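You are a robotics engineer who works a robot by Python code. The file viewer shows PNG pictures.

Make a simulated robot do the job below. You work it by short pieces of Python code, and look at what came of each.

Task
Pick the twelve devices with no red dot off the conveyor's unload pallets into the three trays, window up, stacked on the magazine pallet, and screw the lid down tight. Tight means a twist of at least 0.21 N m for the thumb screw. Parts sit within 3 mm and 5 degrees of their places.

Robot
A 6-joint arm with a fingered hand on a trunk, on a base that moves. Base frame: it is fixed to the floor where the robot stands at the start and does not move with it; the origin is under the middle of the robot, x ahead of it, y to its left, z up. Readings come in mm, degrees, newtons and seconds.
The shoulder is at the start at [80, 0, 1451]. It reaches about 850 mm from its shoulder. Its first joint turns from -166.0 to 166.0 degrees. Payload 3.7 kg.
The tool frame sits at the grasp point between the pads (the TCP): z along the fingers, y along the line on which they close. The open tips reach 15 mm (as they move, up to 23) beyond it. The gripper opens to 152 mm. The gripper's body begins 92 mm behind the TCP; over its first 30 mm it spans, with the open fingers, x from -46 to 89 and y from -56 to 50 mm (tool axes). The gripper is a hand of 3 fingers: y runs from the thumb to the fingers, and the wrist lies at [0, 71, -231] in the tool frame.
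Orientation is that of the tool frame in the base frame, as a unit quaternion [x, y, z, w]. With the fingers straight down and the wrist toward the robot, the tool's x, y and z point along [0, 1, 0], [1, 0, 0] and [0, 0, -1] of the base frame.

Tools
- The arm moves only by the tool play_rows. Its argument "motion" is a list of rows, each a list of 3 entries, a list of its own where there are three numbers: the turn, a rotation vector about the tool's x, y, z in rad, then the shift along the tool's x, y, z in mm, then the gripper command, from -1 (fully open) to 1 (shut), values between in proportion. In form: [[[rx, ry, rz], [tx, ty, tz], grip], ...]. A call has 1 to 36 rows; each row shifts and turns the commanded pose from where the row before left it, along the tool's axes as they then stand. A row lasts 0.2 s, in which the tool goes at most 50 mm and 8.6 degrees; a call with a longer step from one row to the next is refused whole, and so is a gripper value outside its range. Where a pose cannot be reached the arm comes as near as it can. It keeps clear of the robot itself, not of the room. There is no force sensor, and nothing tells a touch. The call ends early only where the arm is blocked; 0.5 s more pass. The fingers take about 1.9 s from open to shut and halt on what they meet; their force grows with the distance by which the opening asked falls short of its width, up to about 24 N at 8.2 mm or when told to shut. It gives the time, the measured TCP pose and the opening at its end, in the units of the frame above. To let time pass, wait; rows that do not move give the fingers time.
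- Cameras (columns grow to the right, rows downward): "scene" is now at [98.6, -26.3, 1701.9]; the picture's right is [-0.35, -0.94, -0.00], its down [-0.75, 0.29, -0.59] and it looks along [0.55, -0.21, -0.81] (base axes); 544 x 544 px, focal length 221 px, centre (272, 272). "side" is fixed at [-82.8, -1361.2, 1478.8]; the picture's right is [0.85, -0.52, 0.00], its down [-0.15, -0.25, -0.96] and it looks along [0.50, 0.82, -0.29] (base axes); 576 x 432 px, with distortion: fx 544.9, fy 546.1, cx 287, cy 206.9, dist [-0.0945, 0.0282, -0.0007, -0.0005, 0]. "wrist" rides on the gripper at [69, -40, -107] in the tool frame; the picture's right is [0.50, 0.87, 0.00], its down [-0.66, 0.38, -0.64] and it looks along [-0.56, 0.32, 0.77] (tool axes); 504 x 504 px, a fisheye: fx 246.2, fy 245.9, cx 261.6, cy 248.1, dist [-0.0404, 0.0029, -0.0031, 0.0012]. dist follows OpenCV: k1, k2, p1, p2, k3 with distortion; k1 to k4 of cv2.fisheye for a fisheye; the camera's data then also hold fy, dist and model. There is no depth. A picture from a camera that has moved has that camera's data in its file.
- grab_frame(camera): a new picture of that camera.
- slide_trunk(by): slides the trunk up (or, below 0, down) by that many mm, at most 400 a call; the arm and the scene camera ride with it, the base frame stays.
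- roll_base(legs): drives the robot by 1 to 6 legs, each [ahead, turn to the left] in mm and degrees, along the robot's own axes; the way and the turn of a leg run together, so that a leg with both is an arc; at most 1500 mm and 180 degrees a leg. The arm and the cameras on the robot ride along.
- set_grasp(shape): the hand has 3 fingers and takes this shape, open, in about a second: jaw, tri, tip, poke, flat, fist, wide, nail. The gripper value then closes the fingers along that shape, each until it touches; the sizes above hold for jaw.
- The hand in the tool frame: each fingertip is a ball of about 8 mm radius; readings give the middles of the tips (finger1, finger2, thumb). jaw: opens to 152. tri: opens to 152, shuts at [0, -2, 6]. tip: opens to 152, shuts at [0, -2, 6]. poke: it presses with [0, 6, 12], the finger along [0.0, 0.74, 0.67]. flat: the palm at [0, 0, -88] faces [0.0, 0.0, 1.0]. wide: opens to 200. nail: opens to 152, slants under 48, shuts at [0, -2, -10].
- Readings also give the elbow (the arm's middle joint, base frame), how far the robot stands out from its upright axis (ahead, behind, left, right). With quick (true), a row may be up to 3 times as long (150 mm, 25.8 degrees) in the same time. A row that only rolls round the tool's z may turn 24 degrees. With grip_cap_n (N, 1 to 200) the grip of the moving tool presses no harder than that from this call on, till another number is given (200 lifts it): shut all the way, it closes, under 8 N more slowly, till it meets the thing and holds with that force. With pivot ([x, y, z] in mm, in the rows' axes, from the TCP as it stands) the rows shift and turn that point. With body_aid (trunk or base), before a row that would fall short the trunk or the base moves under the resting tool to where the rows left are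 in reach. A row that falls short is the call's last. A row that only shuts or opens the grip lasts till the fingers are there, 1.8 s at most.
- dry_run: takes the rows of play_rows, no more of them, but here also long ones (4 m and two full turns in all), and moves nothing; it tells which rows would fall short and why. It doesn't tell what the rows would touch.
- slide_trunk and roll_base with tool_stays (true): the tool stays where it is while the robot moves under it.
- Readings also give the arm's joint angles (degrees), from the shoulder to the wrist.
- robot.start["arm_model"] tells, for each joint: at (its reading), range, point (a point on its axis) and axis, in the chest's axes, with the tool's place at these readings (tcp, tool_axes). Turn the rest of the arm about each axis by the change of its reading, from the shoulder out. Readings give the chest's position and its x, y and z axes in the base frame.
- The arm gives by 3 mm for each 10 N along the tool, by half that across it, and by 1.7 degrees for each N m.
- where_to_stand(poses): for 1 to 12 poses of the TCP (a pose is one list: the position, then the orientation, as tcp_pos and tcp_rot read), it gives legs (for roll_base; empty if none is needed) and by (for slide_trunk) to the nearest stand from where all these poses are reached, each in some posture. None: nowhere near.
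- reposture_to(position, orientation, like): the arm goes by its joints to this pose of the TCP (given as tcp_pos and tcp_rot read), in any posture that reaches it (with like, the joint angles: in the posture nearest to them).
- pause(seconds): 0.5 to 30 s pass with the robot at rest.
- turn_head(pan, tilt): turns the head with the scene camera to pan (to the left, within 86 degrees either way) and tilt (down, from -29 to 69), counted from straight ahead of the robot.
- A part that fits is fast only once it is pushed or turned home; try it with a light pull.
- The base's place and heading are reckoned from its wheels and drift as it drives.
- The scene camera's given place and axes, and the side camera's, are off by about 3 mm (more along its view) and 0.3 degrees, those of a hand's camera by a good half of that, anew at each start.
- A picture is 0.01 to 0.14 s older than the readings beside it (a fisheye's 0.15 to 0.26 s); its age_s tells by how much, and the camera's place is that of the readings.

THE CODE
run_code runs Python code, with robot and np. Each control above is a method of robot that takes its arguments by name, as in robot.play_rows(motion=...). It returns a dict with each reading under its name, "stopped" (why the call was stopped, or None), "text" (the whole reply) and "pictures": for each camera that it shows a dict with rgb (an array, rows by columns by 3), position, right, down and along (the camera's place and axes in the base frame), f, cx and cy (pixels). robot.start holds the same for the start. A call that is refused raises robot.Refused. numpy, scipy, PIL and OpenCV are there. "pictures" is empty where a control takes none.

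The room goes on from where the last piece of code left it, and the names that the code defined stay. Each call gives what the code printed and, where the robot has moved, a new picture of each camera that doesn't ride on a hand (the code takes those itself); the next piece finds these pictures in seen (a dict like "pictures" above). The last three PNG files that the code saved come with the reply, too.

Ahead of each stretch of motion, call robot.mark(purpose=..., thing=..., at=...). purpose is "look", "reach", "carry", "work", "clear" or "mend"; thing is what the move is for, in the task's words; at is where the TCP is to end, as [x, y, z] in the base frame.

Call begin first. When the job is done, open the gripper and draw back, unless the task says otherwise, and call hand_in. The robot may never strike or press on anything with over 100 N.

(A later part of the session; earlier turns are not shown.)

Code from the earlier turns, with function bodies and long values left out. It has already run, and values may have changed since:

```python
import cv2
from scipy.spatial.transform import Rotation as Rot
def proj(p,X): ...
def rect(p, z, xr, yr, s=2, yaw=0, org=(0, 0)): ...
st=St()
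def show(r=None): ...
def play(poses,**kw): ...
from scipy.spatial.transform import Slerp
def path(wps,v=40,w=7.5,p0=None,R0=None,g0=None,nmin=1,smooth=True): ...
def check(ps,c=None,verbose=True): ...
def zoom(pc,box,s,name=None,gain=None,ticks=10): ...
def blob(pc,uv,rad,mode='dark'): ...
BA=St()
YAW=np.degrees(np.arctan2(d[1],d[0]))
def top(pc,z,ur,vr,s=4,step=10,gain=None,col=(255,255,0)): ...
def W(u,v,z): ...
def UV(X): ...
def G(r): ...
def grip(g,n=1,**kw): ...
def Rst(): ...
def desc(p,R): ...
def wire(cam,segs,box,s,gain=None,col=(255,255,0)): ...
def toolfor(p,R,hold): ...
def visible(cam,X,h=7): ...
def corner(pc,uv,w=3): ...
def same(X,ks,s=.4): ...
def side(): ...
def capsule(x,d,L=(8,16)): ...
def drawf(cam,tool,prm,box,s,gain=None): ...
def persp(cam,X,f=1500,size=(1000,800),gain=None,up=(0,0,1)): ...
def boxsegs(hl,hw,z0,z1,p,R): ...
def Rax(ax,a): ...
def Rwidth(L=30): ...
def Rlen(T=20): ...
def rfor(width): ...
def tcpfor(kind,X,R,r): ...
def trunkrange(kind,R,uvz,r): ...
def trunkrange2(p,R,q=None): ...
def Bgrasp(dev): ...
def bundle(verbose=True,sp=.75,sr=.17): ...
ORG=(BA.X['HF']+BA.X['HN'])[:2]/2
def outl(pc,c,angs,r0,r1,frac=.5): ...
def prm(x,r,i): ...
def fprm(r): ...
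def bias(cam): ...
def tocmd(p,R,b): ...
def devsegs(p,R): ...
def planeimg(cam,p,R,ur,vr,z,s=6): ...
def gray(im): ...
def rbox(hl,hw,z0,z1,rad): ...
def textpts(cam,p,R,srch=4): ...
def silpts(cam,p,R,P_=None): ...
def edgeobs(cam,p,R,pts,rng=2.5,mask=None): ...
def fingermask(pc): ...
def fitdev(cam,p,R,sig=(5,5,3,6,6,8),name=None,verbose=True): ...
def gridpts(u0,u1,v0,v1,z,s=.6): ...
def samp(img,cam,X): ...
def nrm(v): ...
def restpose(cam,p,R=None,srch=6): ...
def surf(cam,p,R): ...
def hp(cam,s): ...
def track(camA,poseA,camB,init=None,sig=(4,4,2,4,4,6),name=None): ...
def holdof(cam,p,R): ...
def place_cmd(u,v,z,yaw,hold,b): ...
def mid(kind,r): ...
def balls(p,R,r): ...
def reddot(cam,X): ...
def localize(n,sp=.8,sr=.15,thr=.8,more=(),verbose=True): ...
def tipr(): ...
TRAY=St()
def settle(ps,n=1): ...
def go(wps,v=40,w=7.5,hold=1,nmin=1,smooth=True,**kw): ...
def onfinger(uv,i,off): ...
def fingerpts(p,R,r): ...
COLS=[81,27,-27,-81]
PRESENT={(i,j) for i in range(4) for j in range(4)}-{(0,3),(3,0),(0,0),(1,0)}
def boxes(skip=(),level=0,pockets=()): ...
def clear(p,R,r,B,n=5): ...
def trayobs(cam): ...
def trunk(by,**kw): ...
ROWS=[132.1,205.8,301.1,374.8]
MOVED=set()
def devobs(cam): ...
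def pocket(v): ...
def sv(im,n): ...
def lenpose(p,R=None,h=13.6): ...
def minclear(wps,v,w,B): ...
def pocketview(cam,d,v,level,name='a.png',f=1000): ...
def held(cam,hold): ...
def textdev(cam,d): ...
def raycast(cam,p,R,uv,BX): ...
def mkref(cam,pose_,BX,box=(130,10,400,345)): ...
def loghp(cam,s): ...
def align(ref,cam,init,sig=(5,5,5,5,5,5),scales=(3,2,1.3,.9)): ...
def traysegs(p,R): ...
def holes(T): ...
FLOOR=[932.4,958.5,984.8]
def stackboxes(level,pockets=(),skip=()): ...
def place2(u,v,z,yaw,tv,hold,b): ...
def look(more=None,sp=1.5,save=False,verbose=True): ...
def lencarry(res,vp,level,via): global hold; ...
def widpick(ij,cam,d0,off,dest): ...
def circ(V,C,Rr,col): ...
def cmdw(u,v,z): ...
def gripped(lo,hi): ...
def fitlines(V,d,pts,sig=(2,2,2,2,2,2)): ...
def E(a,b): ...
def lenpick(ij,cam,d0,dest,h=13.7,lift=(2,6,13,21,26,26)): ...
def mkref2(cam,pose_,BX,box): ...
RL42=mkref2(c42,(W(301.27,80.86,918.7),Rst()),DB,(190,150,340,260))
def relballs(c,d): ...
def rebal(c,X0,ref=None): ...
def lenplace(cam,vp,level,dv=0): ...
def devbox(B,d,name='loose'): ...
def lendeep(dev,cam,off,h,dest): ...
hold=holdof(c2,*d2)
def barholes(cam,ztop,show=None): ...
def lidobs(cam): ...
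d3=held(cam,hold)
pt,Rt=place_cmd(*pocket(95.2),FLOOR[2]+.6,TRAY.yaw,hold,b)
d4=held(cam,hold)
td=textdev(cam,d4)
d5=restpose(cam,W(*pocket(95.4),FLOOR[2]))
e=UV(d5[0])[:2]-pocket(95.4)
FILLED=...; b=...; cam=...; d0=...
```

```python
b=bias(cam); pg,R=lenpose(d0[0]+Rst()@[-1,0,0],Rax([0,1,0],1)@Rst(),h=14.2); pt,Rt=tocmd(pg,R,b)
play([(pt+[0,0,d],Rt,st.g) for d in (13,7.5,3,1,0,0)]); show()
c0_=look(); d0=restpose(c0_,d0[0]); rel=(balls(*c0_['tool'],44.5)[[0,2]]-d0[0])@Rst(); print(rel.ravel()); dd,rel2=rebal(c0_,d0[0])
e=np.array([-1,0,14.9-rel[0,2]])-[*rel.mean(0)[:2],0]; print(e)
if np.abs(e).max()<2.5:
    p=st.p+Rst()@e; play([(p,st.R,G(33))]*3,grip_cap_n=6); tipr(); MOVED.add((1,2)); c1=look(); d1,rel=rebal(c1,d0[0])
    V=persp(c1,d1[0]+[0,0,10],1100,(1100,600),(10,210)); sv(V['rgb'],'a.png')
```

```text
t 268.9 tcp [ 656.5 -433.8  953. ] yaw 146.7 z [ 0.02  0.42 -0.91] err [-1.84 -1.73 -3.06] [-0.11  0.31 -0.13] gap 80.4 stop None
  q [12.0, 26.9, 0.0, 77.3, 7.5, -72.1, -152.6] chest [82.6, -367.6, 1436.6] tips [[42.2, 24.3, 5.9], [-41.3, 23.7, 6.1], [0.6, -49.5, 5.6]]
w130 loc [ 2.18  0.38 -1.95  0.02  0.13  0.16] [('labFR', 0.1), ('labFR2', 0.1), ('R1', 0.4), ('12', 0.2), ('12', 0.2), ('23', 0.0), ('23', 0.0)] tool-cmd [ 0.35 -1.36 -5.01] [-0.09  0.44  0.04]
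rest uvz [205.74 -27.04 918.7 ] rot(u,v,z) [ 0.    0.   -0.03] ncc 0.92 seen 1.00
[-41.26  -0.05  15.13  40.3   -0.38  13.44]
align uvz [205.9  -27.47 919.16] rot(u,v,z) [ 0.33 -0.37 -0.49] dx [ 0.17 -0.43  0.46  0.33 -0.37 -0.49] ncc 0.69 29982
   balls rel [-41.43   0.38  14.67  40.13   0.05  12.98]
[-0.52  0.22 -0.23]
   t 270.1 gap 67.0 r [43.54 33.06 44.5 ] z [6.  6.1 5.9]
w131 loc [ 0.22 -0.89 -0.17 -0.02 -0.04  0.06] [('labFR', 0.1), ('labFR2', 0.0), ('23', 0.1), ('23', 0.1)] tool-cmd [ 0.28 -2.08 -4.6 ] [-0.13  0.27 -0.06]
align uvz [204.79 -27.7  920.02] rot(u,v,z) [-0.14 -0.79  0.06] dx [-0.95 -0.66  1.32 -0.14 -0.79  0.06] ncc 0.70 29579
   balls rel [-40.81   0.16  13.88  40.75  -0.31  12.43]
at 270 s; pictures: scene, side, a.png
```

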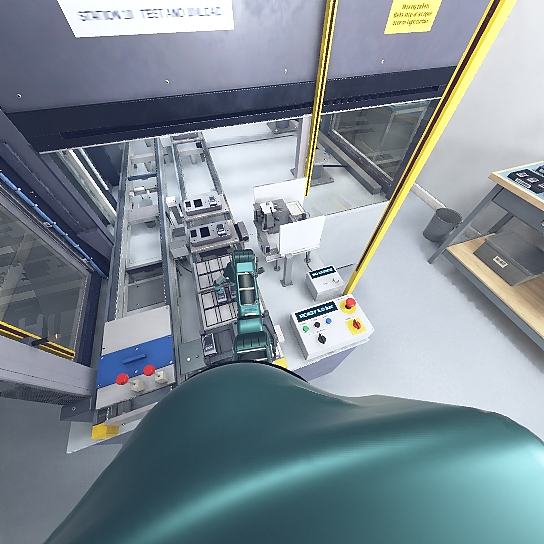

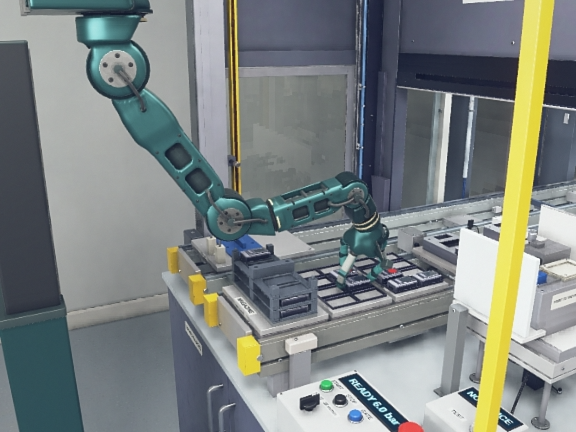

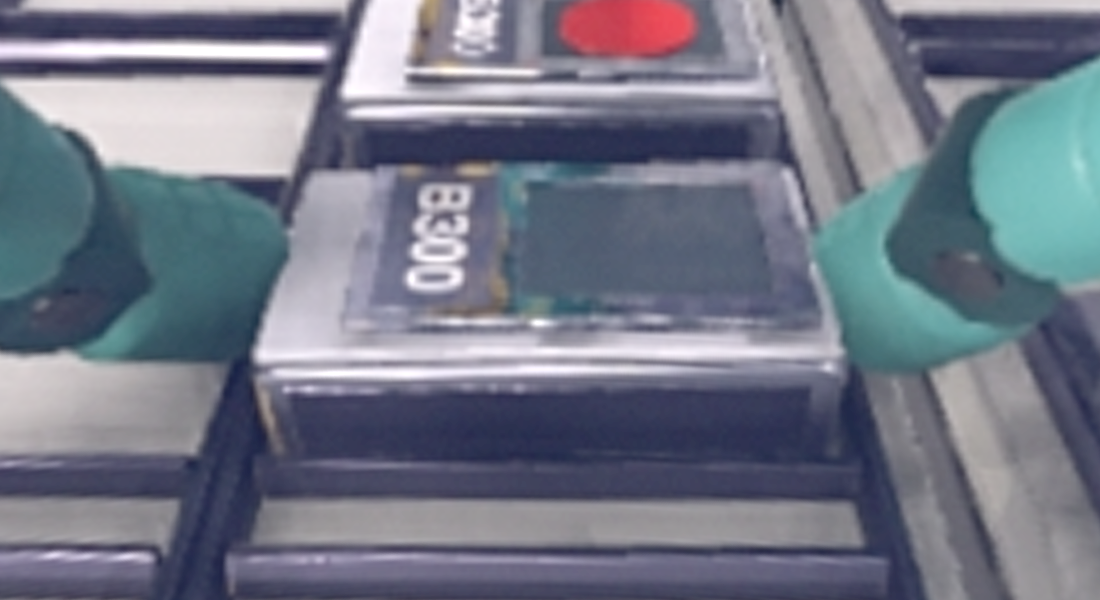

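```python
import inspect
import linecache,re
ks=sorted([k for k in linecache.cache if re.match(r'code\d+$',k)],key=lambda s:int(s[4:]))
dest=lenpose(W(*pocket(43.6),FLOOR[2]),h=13)[0]
PRESENT.discard((1,2)); robot.mark(purpose='carry',thing='device with no red dot',at=dest.tolist())
p=st.p.copy(); play([(p+[0,0,d],st.R,st.g) for d in (1.5,4,8,12,15,16,16)]); show(); gripped(84,90); c2=look()
d2=track(c1,d1,c2,sig=(1.5,2,1.5,3,6,3),name='a.png'); print(textdev(c2,d2),textdev(c2,held(c2,holdof(c1,*d1))))
print(UV(balls(*c2['tool'],44.5)).ravel())
```

```text
t 271.6 tcp [ 657.2 -432.   966.8] yaw 146.7 z [ 0.02  0.42 -0.91] err [-0.64 -0.19 -5.02] [-0.11  0.31 -0.13] gap 62.7 stop None
  q [12.0, 27.2, 0.0, 79.9, 7.4, -75.1, -152.1] chest [82.4, -367.6, 1436.6] tips [[36.1, 21.1, 6.3], [-26.2, 15.2, 4.3], [0.1, -39.9, 6.1]]
   NOT HELD [41.81 30.29 39.9 ]
w132 loc [ 1.07 -1.04 -1.42 -0.06  0.    0.07] [('labFR', 0.1), ('labFR2', 0.0), ('R1', 0.1), ('R2', 0.2), ('22', 0.1), ('22', 0.1), ('23', 0.1), ('23', 0.1)] tool-cmd [ 0.43 -1.23 -6.45] [-0.17  0.31 -0.05]
held uvz [204.71 -27.19 931.35] rot(u,v,z) [ -2.06 -10.67   0.16] moved in hand [-2.37  0.09 -3.06 -1.88 -9.92  0.1 ] ncc 0.59
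[[-0.15, 0.3, 0.92], [0.05, 0.12, 0.93]] [[-2.33, -5.52, 0.83]]
[164.04 -26.69 948.09 205.73  37.19 976.99 245.6  -27.16 946.59]
at 272 s; pictures: scene, side, a.png
```

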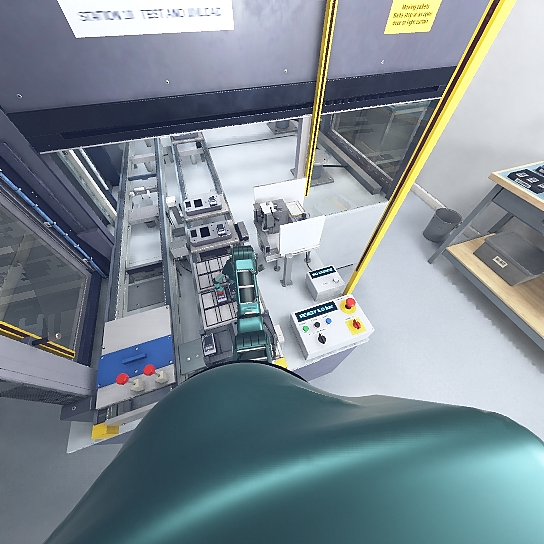

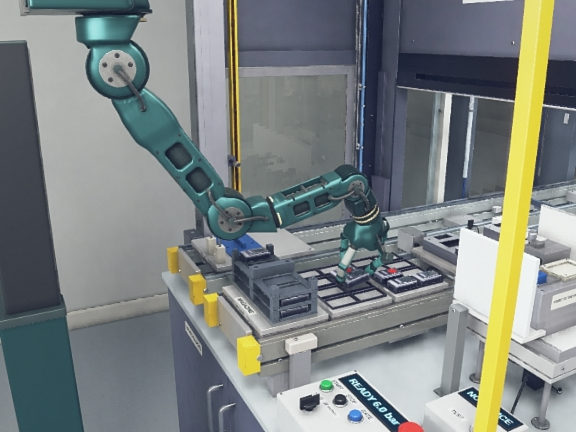

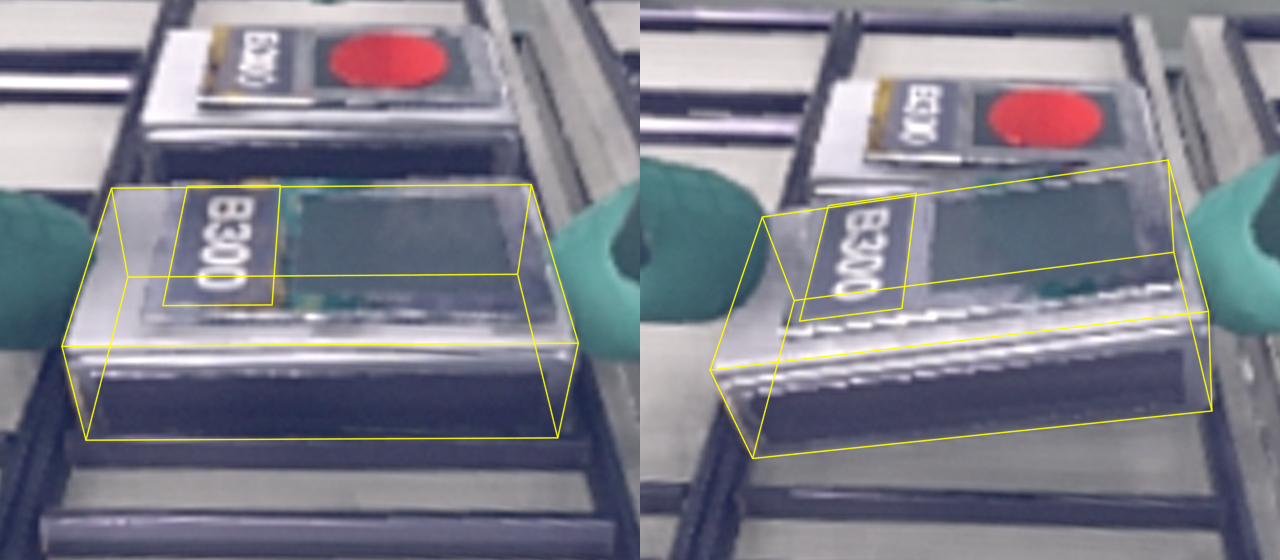

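```python
hold=holdof(c2,*d2); b=bias(c2); b=(b[0]+[0,0,.7],b[1])
pt,Rt=tocmd(*toolfor(W(205,-54,926.6),Rax([0,1,0],-5.7)@Rax([1,0,0],-1)@Rst(),hold),b); print(UV(pt)-UV(st.p),trunkrange2(pt,Rt))
robot.mark(purpose='mend',thing='device with no red dot',at=pt.tolist())
p=st.p.copy(); Rm=Slerp([0,1],Rot.from_matrix([st.R,Rt]))
wps=[(p*.8+pt*.2+[0,0,3.5],Rm(.4).as_matrix(),None),(p*.1+pt*.9+[0,0,6],Rt,None),(pt,Rt,None)]
ps=path(wps,[6,10,3],2); print([UV(p_+b[0]+R_@hold[0]).round(1).tolist() for p_,R_,g_ in ps])
go(wps,v=[6,10,3],w=2); tipr()
c3=look(); d3=track(c2,d2,c3,sig=(1.5,2,1.5,3,4,3),name='a.png'); print(textdev(c3,d3)); print(UV(balls(*c3['tool'],41)).ravel())
```

```text
[  3.31 -27.45  -5.31] ((1210, [15, 50, 0, 91, 10, -113, -149], 1015), (1480, [15, 33, 0, 61, 10, -67, -157], 1211))
[[204.6, -28.7, 933.3], [204.4, -33.6, 934.3], [204.8, -45.0, 933.8], [204.9, -51.5, 932.8], [205.1, -53.1, 930.7], [205.2, -53.8, 928.0], [205.2, -53.9, 926.5]]
rows 8 maxerr 0.0 qmin [  12.   28.    0.   71.    8.  -78. -155.] qmax [  15.   33.    0.   80.    9.  -76. -152.] lowest elbow [ 346. -424. 1152.]
t 273.7 tcp [ 658.7 -460.2  966.4] yaw 146.2 z [-0.05  0.45 -0.89] err [ 0.02 -0.76 -0.12] [ 0.02  0.04 -0.17] gap 49.1 stop None
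  q [15.2, 32.9, 0.0, 70.1, 9.2, -76.3, -155.2] chest [80.9, -367.4, 1437.0] tips [[25.0, 15.0, 4.7], [-29.1, 16.6, 5.3], [-0.5, -33.3, 5.5]]
   t 273.7 gap 49.1 r [29.15 33.5  33.3 ] z [4.7 5.3 5.5]
w133 loc [ 0.95 -0.4  -1.9  -0.04 -0.05  0.11] [('labFR', 0.3), ('labFR2', 0.1), ('R1', 0.4), ('23', 0.1), ('23', 0.1)] tool-cmd [ 0.96 -1.16 -2.02] [-0.01 -0.01 -0.06]
held uvz [198.96 -45.73 925.  ] rot(u,v,z) [-1.93 -1.3  -1.8 ] moved in hand [-5.69  8.3  -5.19 -1.02  4.7  -1.82] ncc 0.52
[]
[169.65 -52.04 950.8  210.54   6.4  975.61 244.79 -52.62 943.27]
at 274 s; pictures: scene, side, a.png
```

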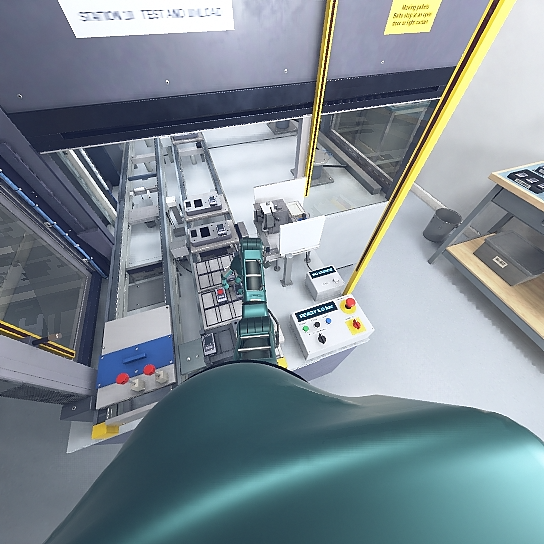

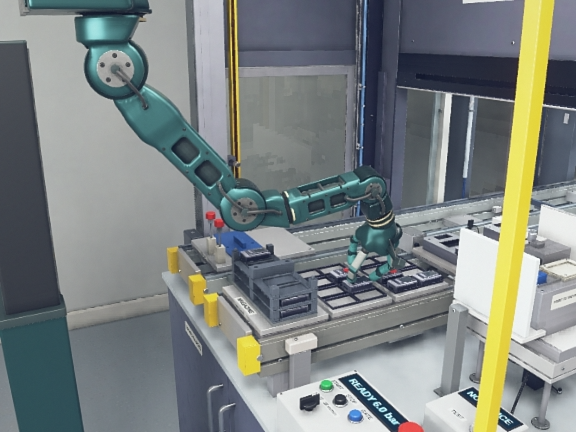

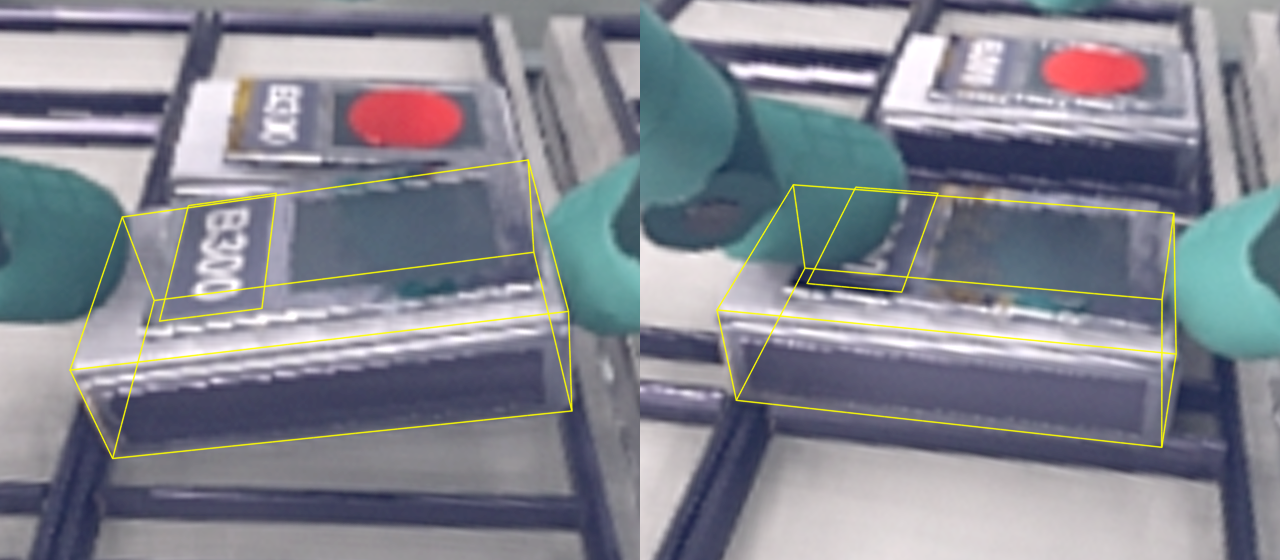

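```python
robot.mark(purpose='mend',thing='device with no red dot',at=(st.p+[0,0,4]).tolist())
p=st.p.copy(); play([(p+[0,0,2.5],st.R,G(34)),(p+[0,0,4],st.R,G(41)),(p+[0,0,4],st.R,G(48.7)),(p+[0,0,4],st.R,G(48.7))]); show(); tipr()
c4=look(); d4=restpose(c4,W(199,-46,924.1)); d5=align(RL42,c4,d4,sig=(3,3,2,2,2,1),scales=(2,1.5,1,.7))
V=persp(c4,d5[0]+[0,0,10],1100,(1100,600),(10,210)); sv(wire(V,devsegs(*d5),(0,0,1100,600),1),'a.png'); zoom(side(),(325,250,405,300),14,'b.png');
```

```text
t 275.1 tcp [ 657.2 -459.1  966.3] yaw 146.4 z [-0.05  0.45 -0.89] err [-1.48  0.34 -4.22] [ 0.14  0.05 -0.01] gap 81.4 stop None
  q [15.2, 32.6, 0.0, 70.7, 9.2, -76.7, -155.1] chest [82.6, -368.3, 1436.7] tips [[43.6, 25.7, 5.3], [-42.2, 24.1, 6.2], [0.0, -48.8, 5.8]]
   t 275.1 gap 81.4 r [50.61 48.6  48.8 ] z [5.3 6.2 5.8]
w134 loc [ 1.95 -1.43 -1.8  -0.05  0.05  0.01] [('labFR', 0.2), ('labFR2', 0.1), ('R1', 0.3), ('23', 0.0), ('23', 0.1)] tool-cmd [ 0.47 -1.09 -6.02] [ 0.09  0.11 -0.  ]
rest uvz [196.71 -43.56 924.1 ] rot(u,v,z) [0.   0.   0.45] ncc 0.93 seen 1.00
align uvz [197.59 -46.02 925.8 ] rot(u,v,z) [-0.29 -0.68  0.19] dx [ 0.88 -2.46  1.7  -0.29 -0.68 -0.26] ncc 0.59 30063
at 275 s; pictures: scene, side, a.png, b.png
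```

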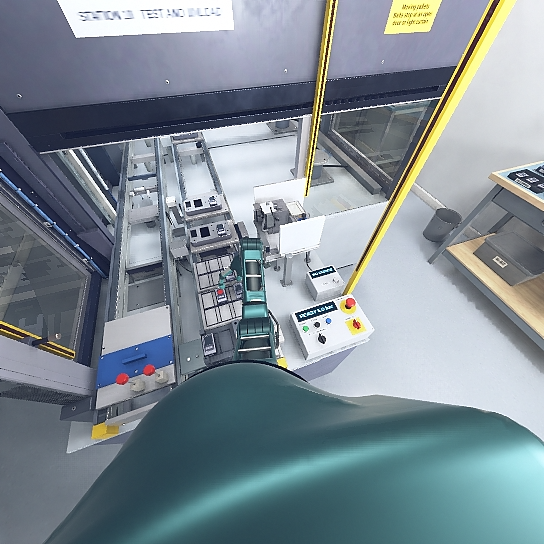

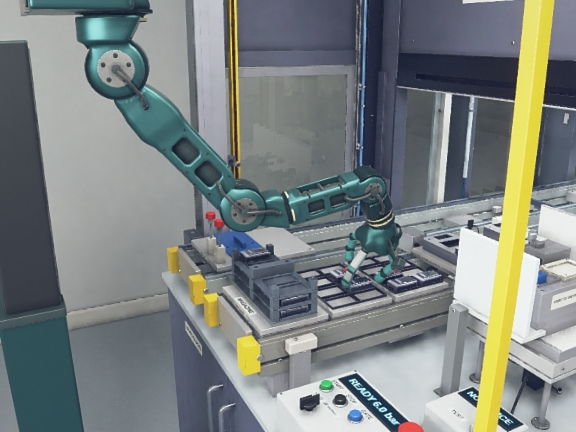

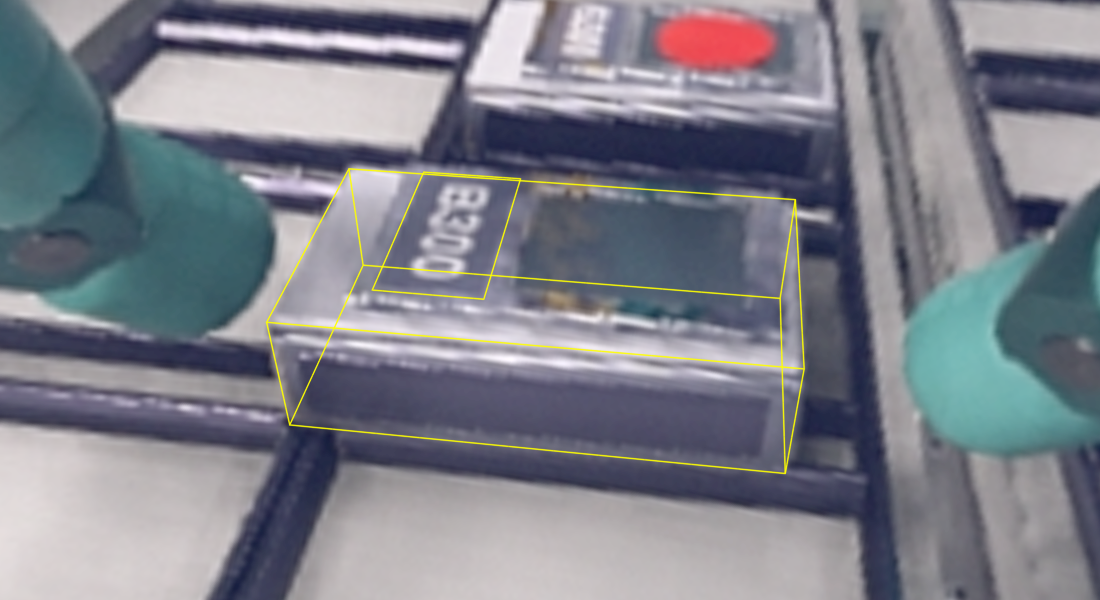

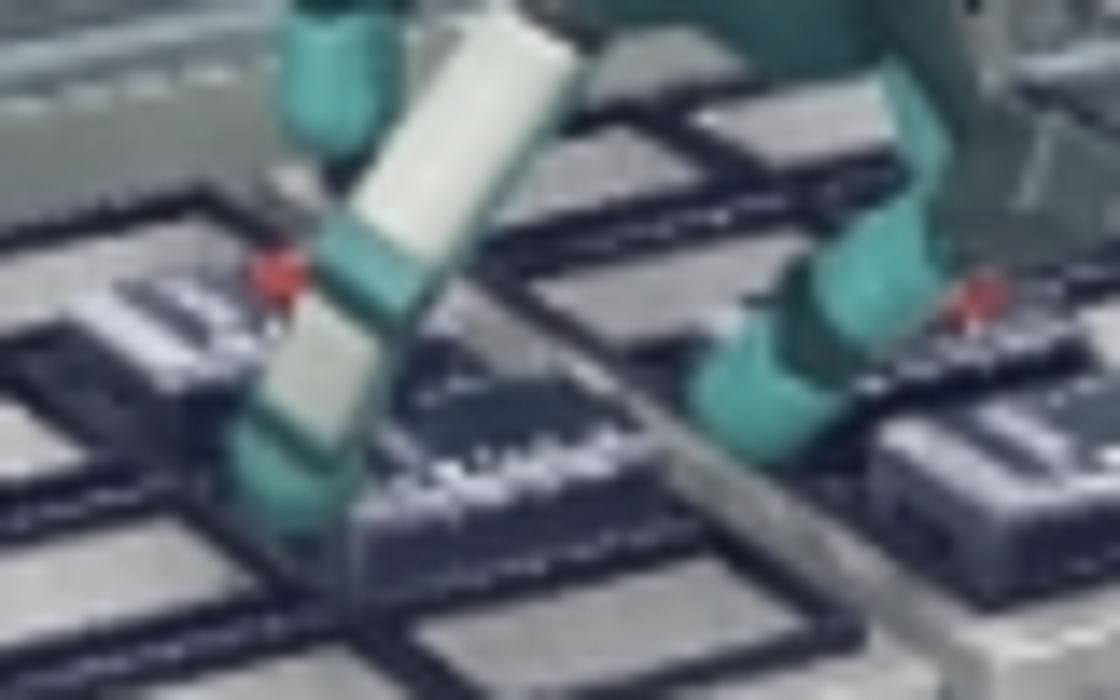

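```python
dA=(W(197.2,-45,925.0),Rax([0,0,1],.3)@Rst()); b=(np.array([.6,-1.1,-3.0]),np.eye(3))
pg,R=lenpose(dA[0],dA[1],h=11.3); pt=pg-b[0]; print(UV(pt)-UV(st.p))
p=st.p.copy(); Rm=Slerp([0,1],Rot.from_matrix([st.R,R])); dx=pt-p
wps=[(p+dx*[.8,.8,0]+[0,0,-.5],Rm(.5).as_matrix(),None),(pt+[0,0,4],R,None),(pt,R,None)]
BB=devbox(stackboxes(2),dA); ps=path(wps,[6,5,3],2); print([clear(p_+b[0],R_,[46-38*g_]*3,BB,1)[0][:3] for p_,R_,g_ in ps])
robot.mark(purpose='reach',thing='device with no red dot',at=pg.tolist())
go(wps,[6,5,3],2); tipr()
c=look(); d=align(RL42,c,dA,sig=(3,3,2,.5,.5,1),scales=(1.5,1,.7)); rel=(balls(*c['tool'],44.5)[[0,2]]-d[0])@d[1]; e=np.array([0,0,11.3])-rel.mean(0); print('rel',rel.ravel(),'e',e); restpose(c,W(197,-45,924.1))
V=persp(c,d[0]+[0,0,10],1100,(1100,600),(10,210)); sv(wire(V,devsegs(*d),(0,0,1100,600),1),'a.png')
```

```text
[-11.62   9.18 -13.12]
[(1.5, 'loose', 0), (3.0, 'loose', 0), (4.1, 'loose', 0), (3.0, 'loose', 2), (2.9, 'loose', 0), (2.9, 'loose', 0), (2.9, 'loose', 0)]
rows 8 maxerr 0.0 qmin [  14.   26.    0.   73.    9.  -78. -156.] qmax [  15.   32.    0.   81.   10.  -73. -155.] lowest elbow [ 333. -428. 1144.]
t 277.0 tcp [ 646.6 -450.8  954.1] yaw 147.6 z [ 0.03  0.42 -0.91] err [-1.33 -1.54 -3.3 ] [0.03 0.26 0.07] gap 80.3 stop None
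  q [14.6, 25.6, 0.0, 79.5, 9.5, -72.9, -155.9] chest [82.5, -368.1, 1436.7] tips [[42.1, 24.0, 6.5], [-42.2, 24.1, 6.2], [0.1, -47.8, 6.2]]
   t 277.0 gap 80.3 r [48.46 48.6  47.8 ] z [6.5 6.2 6.2]
w135 loc [ 0.76  0.83 -1.72 -0.12 -0.01  0.09] [('labFR', 0.1), ('R1', 0.3), ('23', 0.0), ('23', 0.1)] tool-cmd [-0.57 -0.71 -5.01] [-0.09  0.26  0.16]
align uvz [197.38 -45.2  925.21] rot(u,v,z) [ 0.18 -0.65 -0.02] dx [ 0.18 -0.2   0.21  0.18 -0.65 -0.32] ncc 0.66 30049
rel [-42.09   0.13   9.77  39.48   0.81   8.48] e [ 1.31 -0.47  2.18]
rest uvz [196.96 -43.71 924.1 ] rot(u,v,z) [0.   0.   0.43] ncc 0.93 seen 1.00
at 277 s; pictures: scene, side, a.png
```

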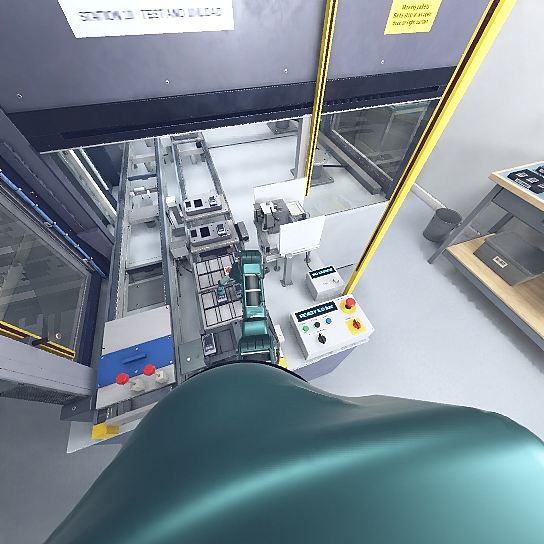

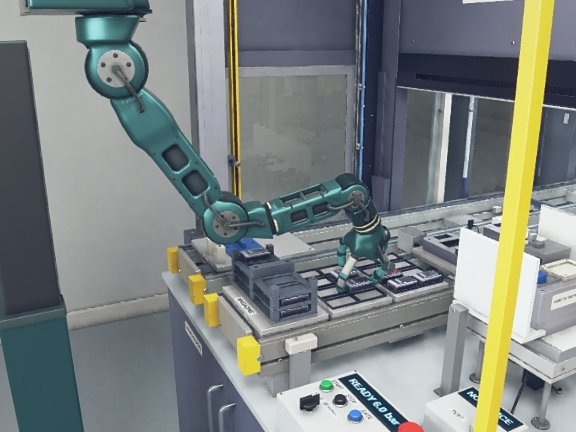

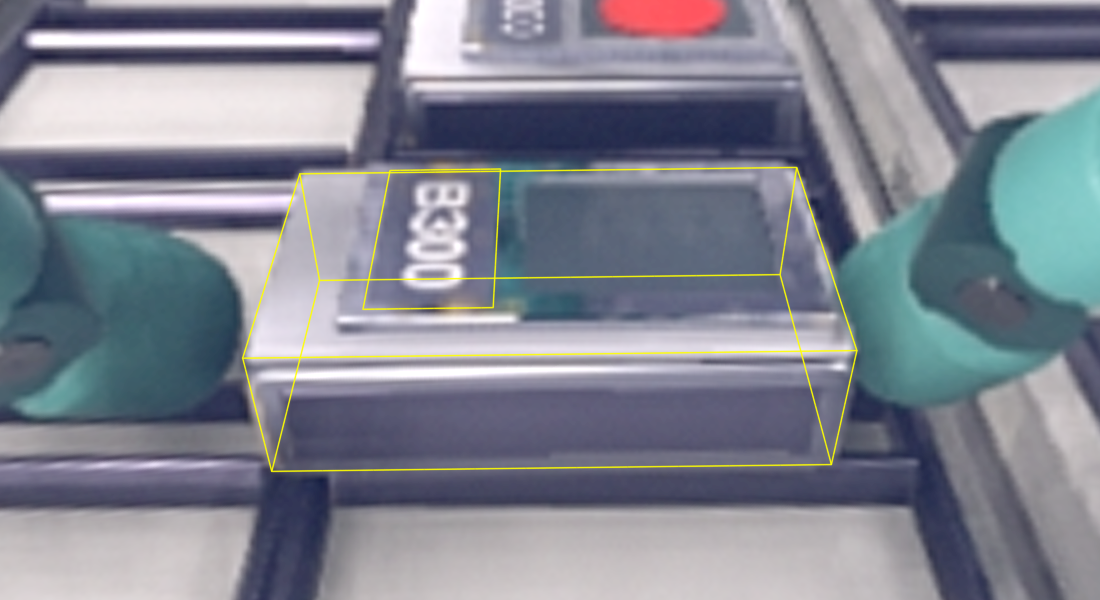

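```python
p=st.p+Rst()@[1.2,0,1.6]; play([(p,st.R,G(33))]*3,grip_cap_n=6); tipr(); c1=look(verbose=False); d1=align(RL42,c1,d,sig=(2,2,2,2,2,2),scales=(1.5,1,.7)); print('rel',((balls(*c1['tool'],44.5)[[0,2]]-d1[0])@d1[1]).ravel())
T=np.linalg.norm(np.array(st.r['fingertips'])[:,:2],axis=1)
if 41<T[0]<46.5 and 41<T[2]<46.5:
    robot.mark(purpose='carry',thing='device with no red dot',at=dest.tolist())
    p=st.p.copy(); play([(p+[0,0,z],st.R,st.g) for z in (2,6,12,18,22,22)]); gripped(84,90); c2=look()
    d2=track(c1,d1,c2,sig=(1.5,2,1.5,3,3,3),name='a.png'); print(textdev(c2,d2),textdev(c2,held(c2,holdof(c1,*d1)))); print(desc(*held(c2,holdof(c1,*d1))))
```

```text
t 278.2 gap 66.1 r [42.76 32.16 44.6 ] z [5.5 3.5 6.8]
align uvz [197.16 -44.   925.67] rot(u,v,z) [ 0.24 -0.59 -0.1 ] dx [-0.22  1.19  0.46  0.06  0.06 -0.09] ncc 0.64 29811
rel [-41.12  -1.53   9.61  40.45  -0.72   8.31]
   held [42.76 32.16 44.6 ]
w137 loc [ 1.29 -0.3  -4.48 -0.03  0.09  0.03] [('R1', 0.1), ('R2', 0.4), ('23', 0.1), ('23', 0.1)] tool-cmd [ 0.06 -1.13 -7.57] [-0.    0.36  0.1 ]
held uvz [198.14 -43.5  946.22] rot(u,v,z) [ 0.76 -0.52 -0.2 ] moved in hand [-0.07  0.32 -0.17  0.41  0.04 -0.03] ncc 0.72
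[[-0.1, -0.03, 0.94], [-0.03, 0.23, 0.94]] [[-0.13, 0.06, 0.95], [-0.06, 0.24, 0.94]]
uvz [198.21 -43.91 946.39] rot(u,v,z) [ 0.35 -0.56 -0.17]
at 280 s; pictures: scene, side, a.png
```

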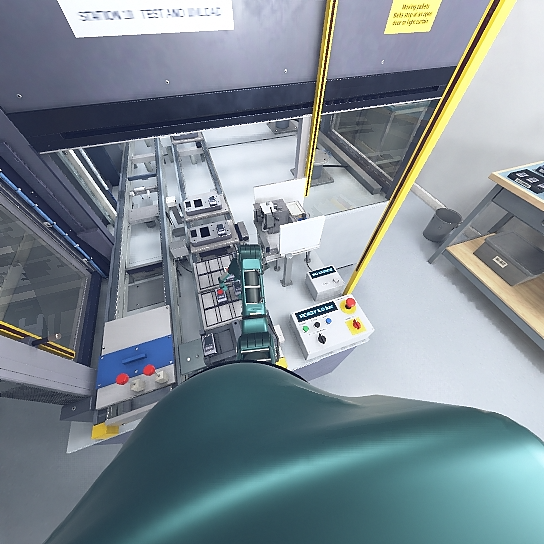

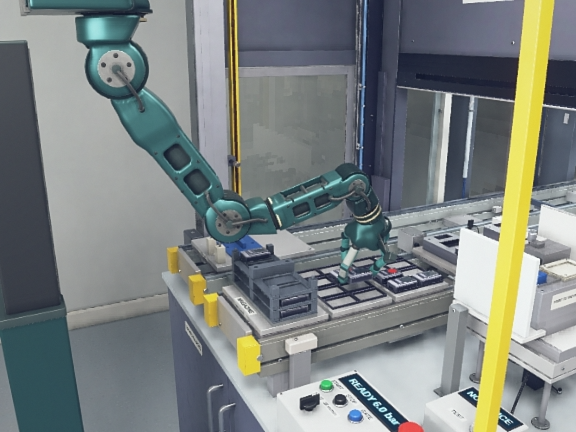

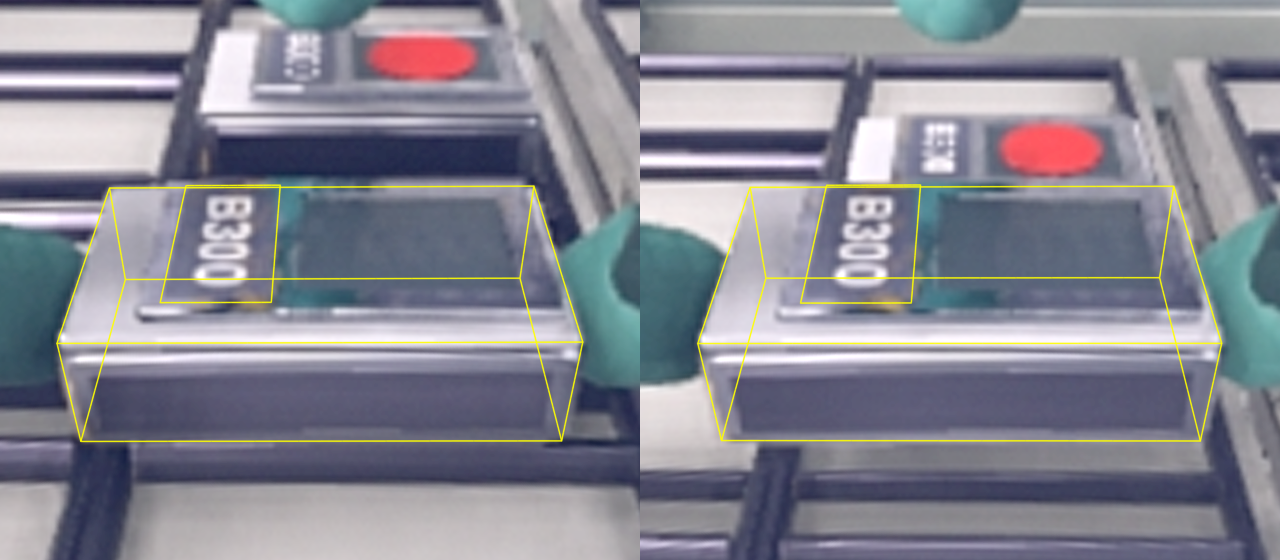

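```python
hold=holdof(c1,*d1); b=(np.array([.8,-1.4,-1.2]),np.eye(3))
pt,Rt=place_cmd(*pocket(43.6),FLOOR[2]+10,TRAY.yaw,hold,b)
wps=[(st.p+Rst()@[-14,14,24],None,None),(pt+Rst()@[110,-18,16],Rt,None),(pt+Rst()@[55,-1,9],Rt,None),(pt+Rst()@[8,0,6],Rt,None),(pt,Rt,None)]; v=[22,42,42,30,8]
ps=path(wps,v); e,Q,EL=check(ps); cl=[(clear(p_+b[0],R_,[43.5,32,43.5],stackboxes(2,FILLED),1)[0][:3],UV(p_+b[0]+R_@hold[0]).round().tolist()) for p_,R_,g_ in ps]
for c_ in cl: print(c_)
print(UV(EL).round()[[0,-1]])
```

```text
rows 10 maxerr 0.0 qmin [   3.   -2.    0.   85.    3. -102. -154.] qmax [  14.   26.    0.  136.    9.  -79. -143.] lowest elbow [ 183. -376. 1094.]
((36.4, 'd22', 2), [197.0, -42.0, 960.0])
((51.5, 'd22', 2), [189.0, -34.0, 972.0])
((56.4, 'win11', 2), [170.0, -17.0, 989.0])
((33.1, 'bar', 0), [137.0, 9.0, 1005.0])
((13.3, 'bar', 0), [102.0, 29.0, 1010.0])
((16.5, 'bar', 0), [63.0, 42.0, 1004.0])
((16.5, 'bar', 0), [29.0, 44.0, 1002.0])
((14.3, 'stack', 2), [7.0, 44.0, 1000.0])
((10.8, 'stack', 2), [1.0, 44.0, 997.0])
((8.6, 'stack', 2), [-0.0, 44.0, 994.0])
[[-115.  -34. 1147.]
 [-273.    5. 1094.]]
at 280 s; pictures: none, as the robot has not moved
```

```python
go(wps,v); gripped(84,90); cam=look([trayobs,lidobs],1.8); print(barholes(cam,TRAY.top)); d3=held(cam,hold); print(desc(*d3),textdev(cam,d3)); print(UV(balls(*cam['tool'],43.5)).ravel())
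pocketview(cam,d3,43.6,2,f=900)
restpose(cam,W(*pocket(95.4),FLOOR[2]))
sv(top(cam,FLOOR[2]+4.5,(-60,60),(0,120),7,step=5,gain=(20,180)),'b.png')
```

```text
rows 11 maxerr 0.0 qmin [   3.   -2.    0.   85.    3. -102. -154.] qmax [  14.   26.    0.  136.    9.  -79. -143.] lowest elbow [ 183. -376. 1094.]
t 281.8 tcp [ 456.1 -343.8 1019.7] yaw 147.1 z [ 0.02  0.41 -0.91] err [-2.96  0.26 -2.83] [-0.06  0.37 -0.05] gap 66.0 stop None
  q [3.9, -2.9, 0.0, 135.3, 2.9, -100.0, -143.6] chest [83.0, -368.4, 1436.7] tips [[36.9, 21.6, 5.5], [-27.9, 16.0, 3.5], [0.0, -44.6, 6.8]]
   held [42.76 32.16 44.6 ]
w138 loc [ 2.57 -0.17  0.52  0.31 -0.03 -0.05] [('TF', 0.0), ('TN', 0.1), ('LF', 0.6), ('LN', 3.8)] tool-cmd [-0.39  0.09 -2.31] [ 0.25  0.34 -0.1 ]
{'TF': array([37.77, -0.17,  0.96]), 'TN': array([-38.43,   0.33,   0.96])}
uvz [ -1.61  45.08 993.23] rot(u,v,z) [ 0.22  0.36 -0.5 ] [[-0.08, 0.03, 0.92], [-0.03, 0.24, 0.94]]
[ -41.81   44.31 1003.31   -1.32  107.11 1031.46   38.02   44.41 1001.53]
rest uvz [  0.45  96.25 984.4 ] rot(u,v,z) [ 0.    0.   -1.03] ncc 0.83 seen 1.00
at 282 s; pictures: scene, side, a.png, b.png
```

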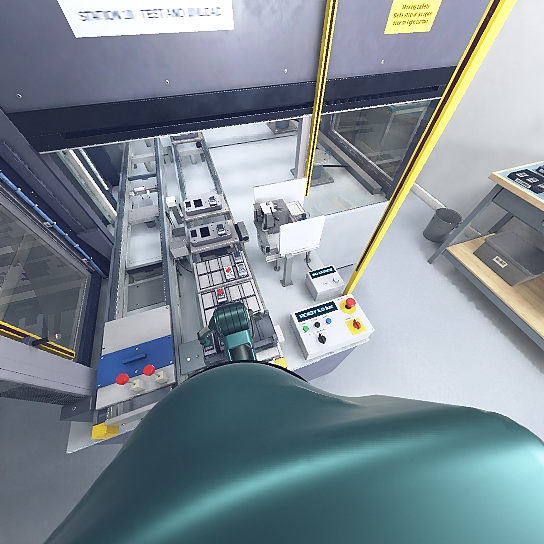

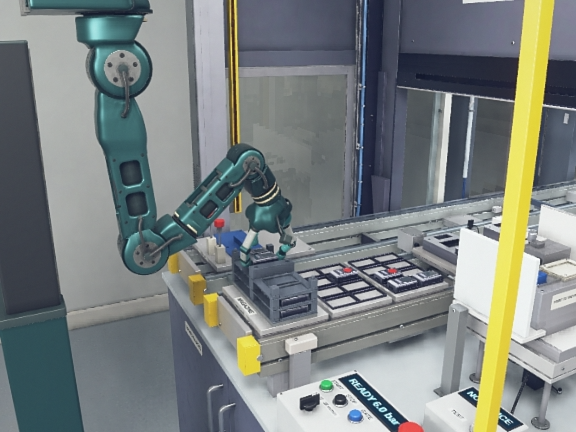

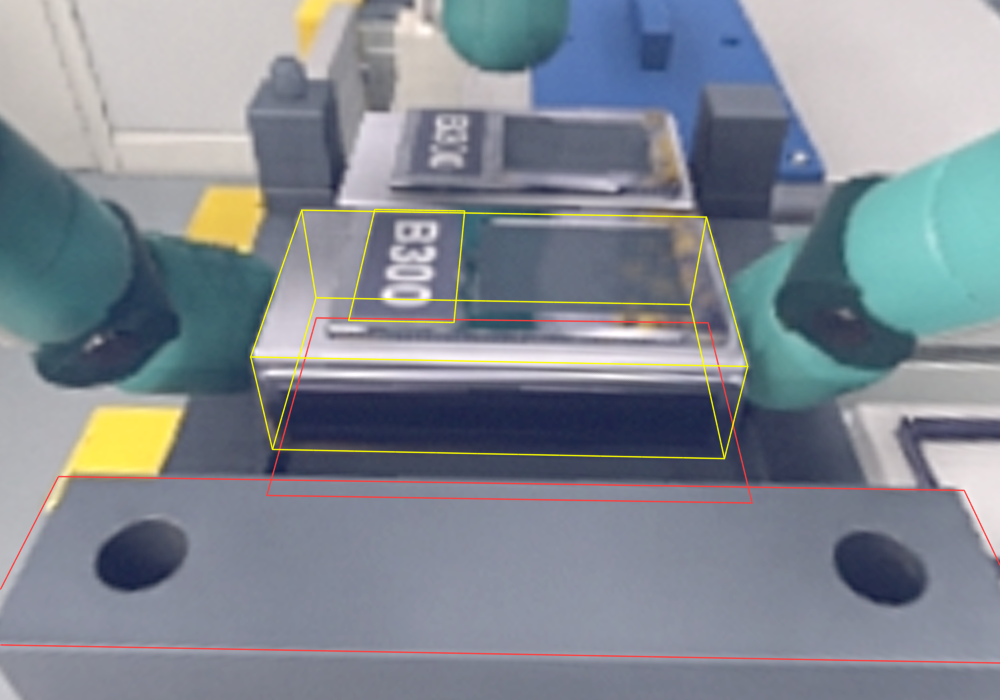

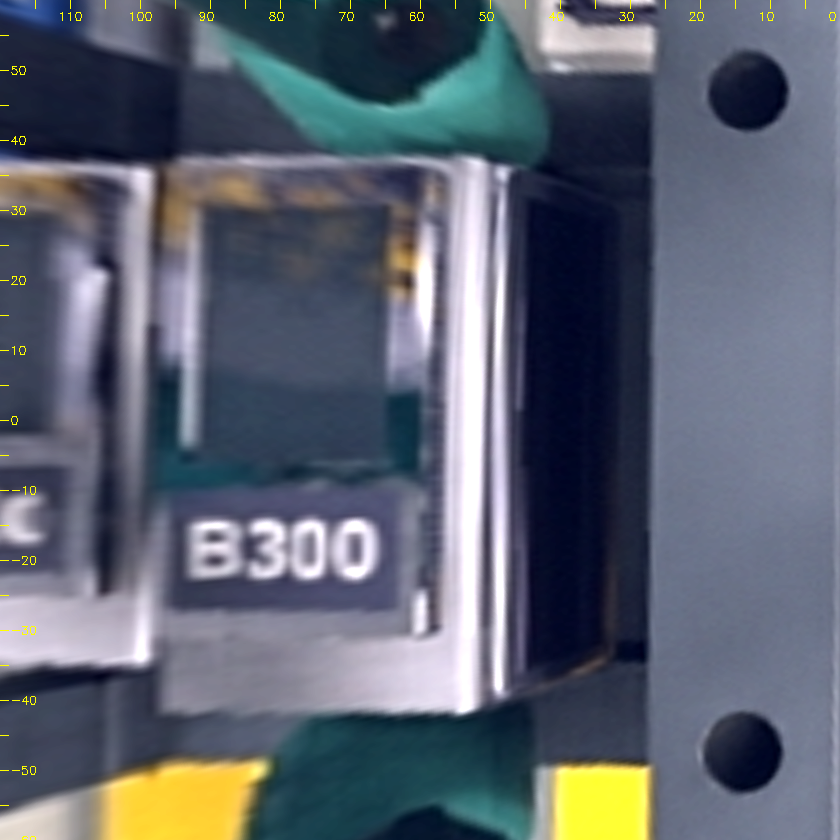

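```python
b=bias(cam); pt,Rt=place_cmd(*pocket(43.2),FLOOR[2]+2.0,TRAY.yaw,hold,b); H=st.p[2]-pt[2]; print(UV(pt)-UV(st.p))
play([(pt+[0,0,H*d],Rt,st.g) for d in (.9,.55,.2,0,0)]); show(); cam=look([trayobs],1.8); d4=held(cam,hold); td=textdev(cam,d4); print(desc(*d4),td); print(UV(balls(*cam['tool'],43.5)).ravel())
pocketview(cam,d4,43.6,2,f=1000)
```

```text
[ 1.31 -1.77 -6.89]
t 282.9 tcp [ 458.7 -347.4 1013.4] yaw 147.2 z [ 0.03  0.41 -0.91] err [-1.5  -1.46 -2.25] [ 0.16  0.02 -0.14] gap 65.7 stop None
  q [4.5, -3.6, 0.0, 134.6, 3.2, -97.8, -144.2] chest [82.4, -367.9, 1436.8] tips [[36.9, 21.6, 5.5], [-27.9, 16.0, 3.5], [0.0, -44.6, 6.8]]
w139 loc [ 0.99  1.57  0.01  0.    0.04 -0.05] [('TF', 0.1), ('TN', 0.1)] tool-cmd [-0.52  0.11 -2.24] [ 0.17  0.06 -0.19]
uvz [ -0.12  43.19 986.49] rot(u,v,z) [-0.06 -0.28 -0.49] [[-0.05, 0.2, 0.93], [0.01, 0.2, 0.95]]
[ -40.43   42.46  996.13   -0.27  105.41 1024.42   39.41   42.57  995.25]
at 283 s; pictures: scene, side, a.png
```

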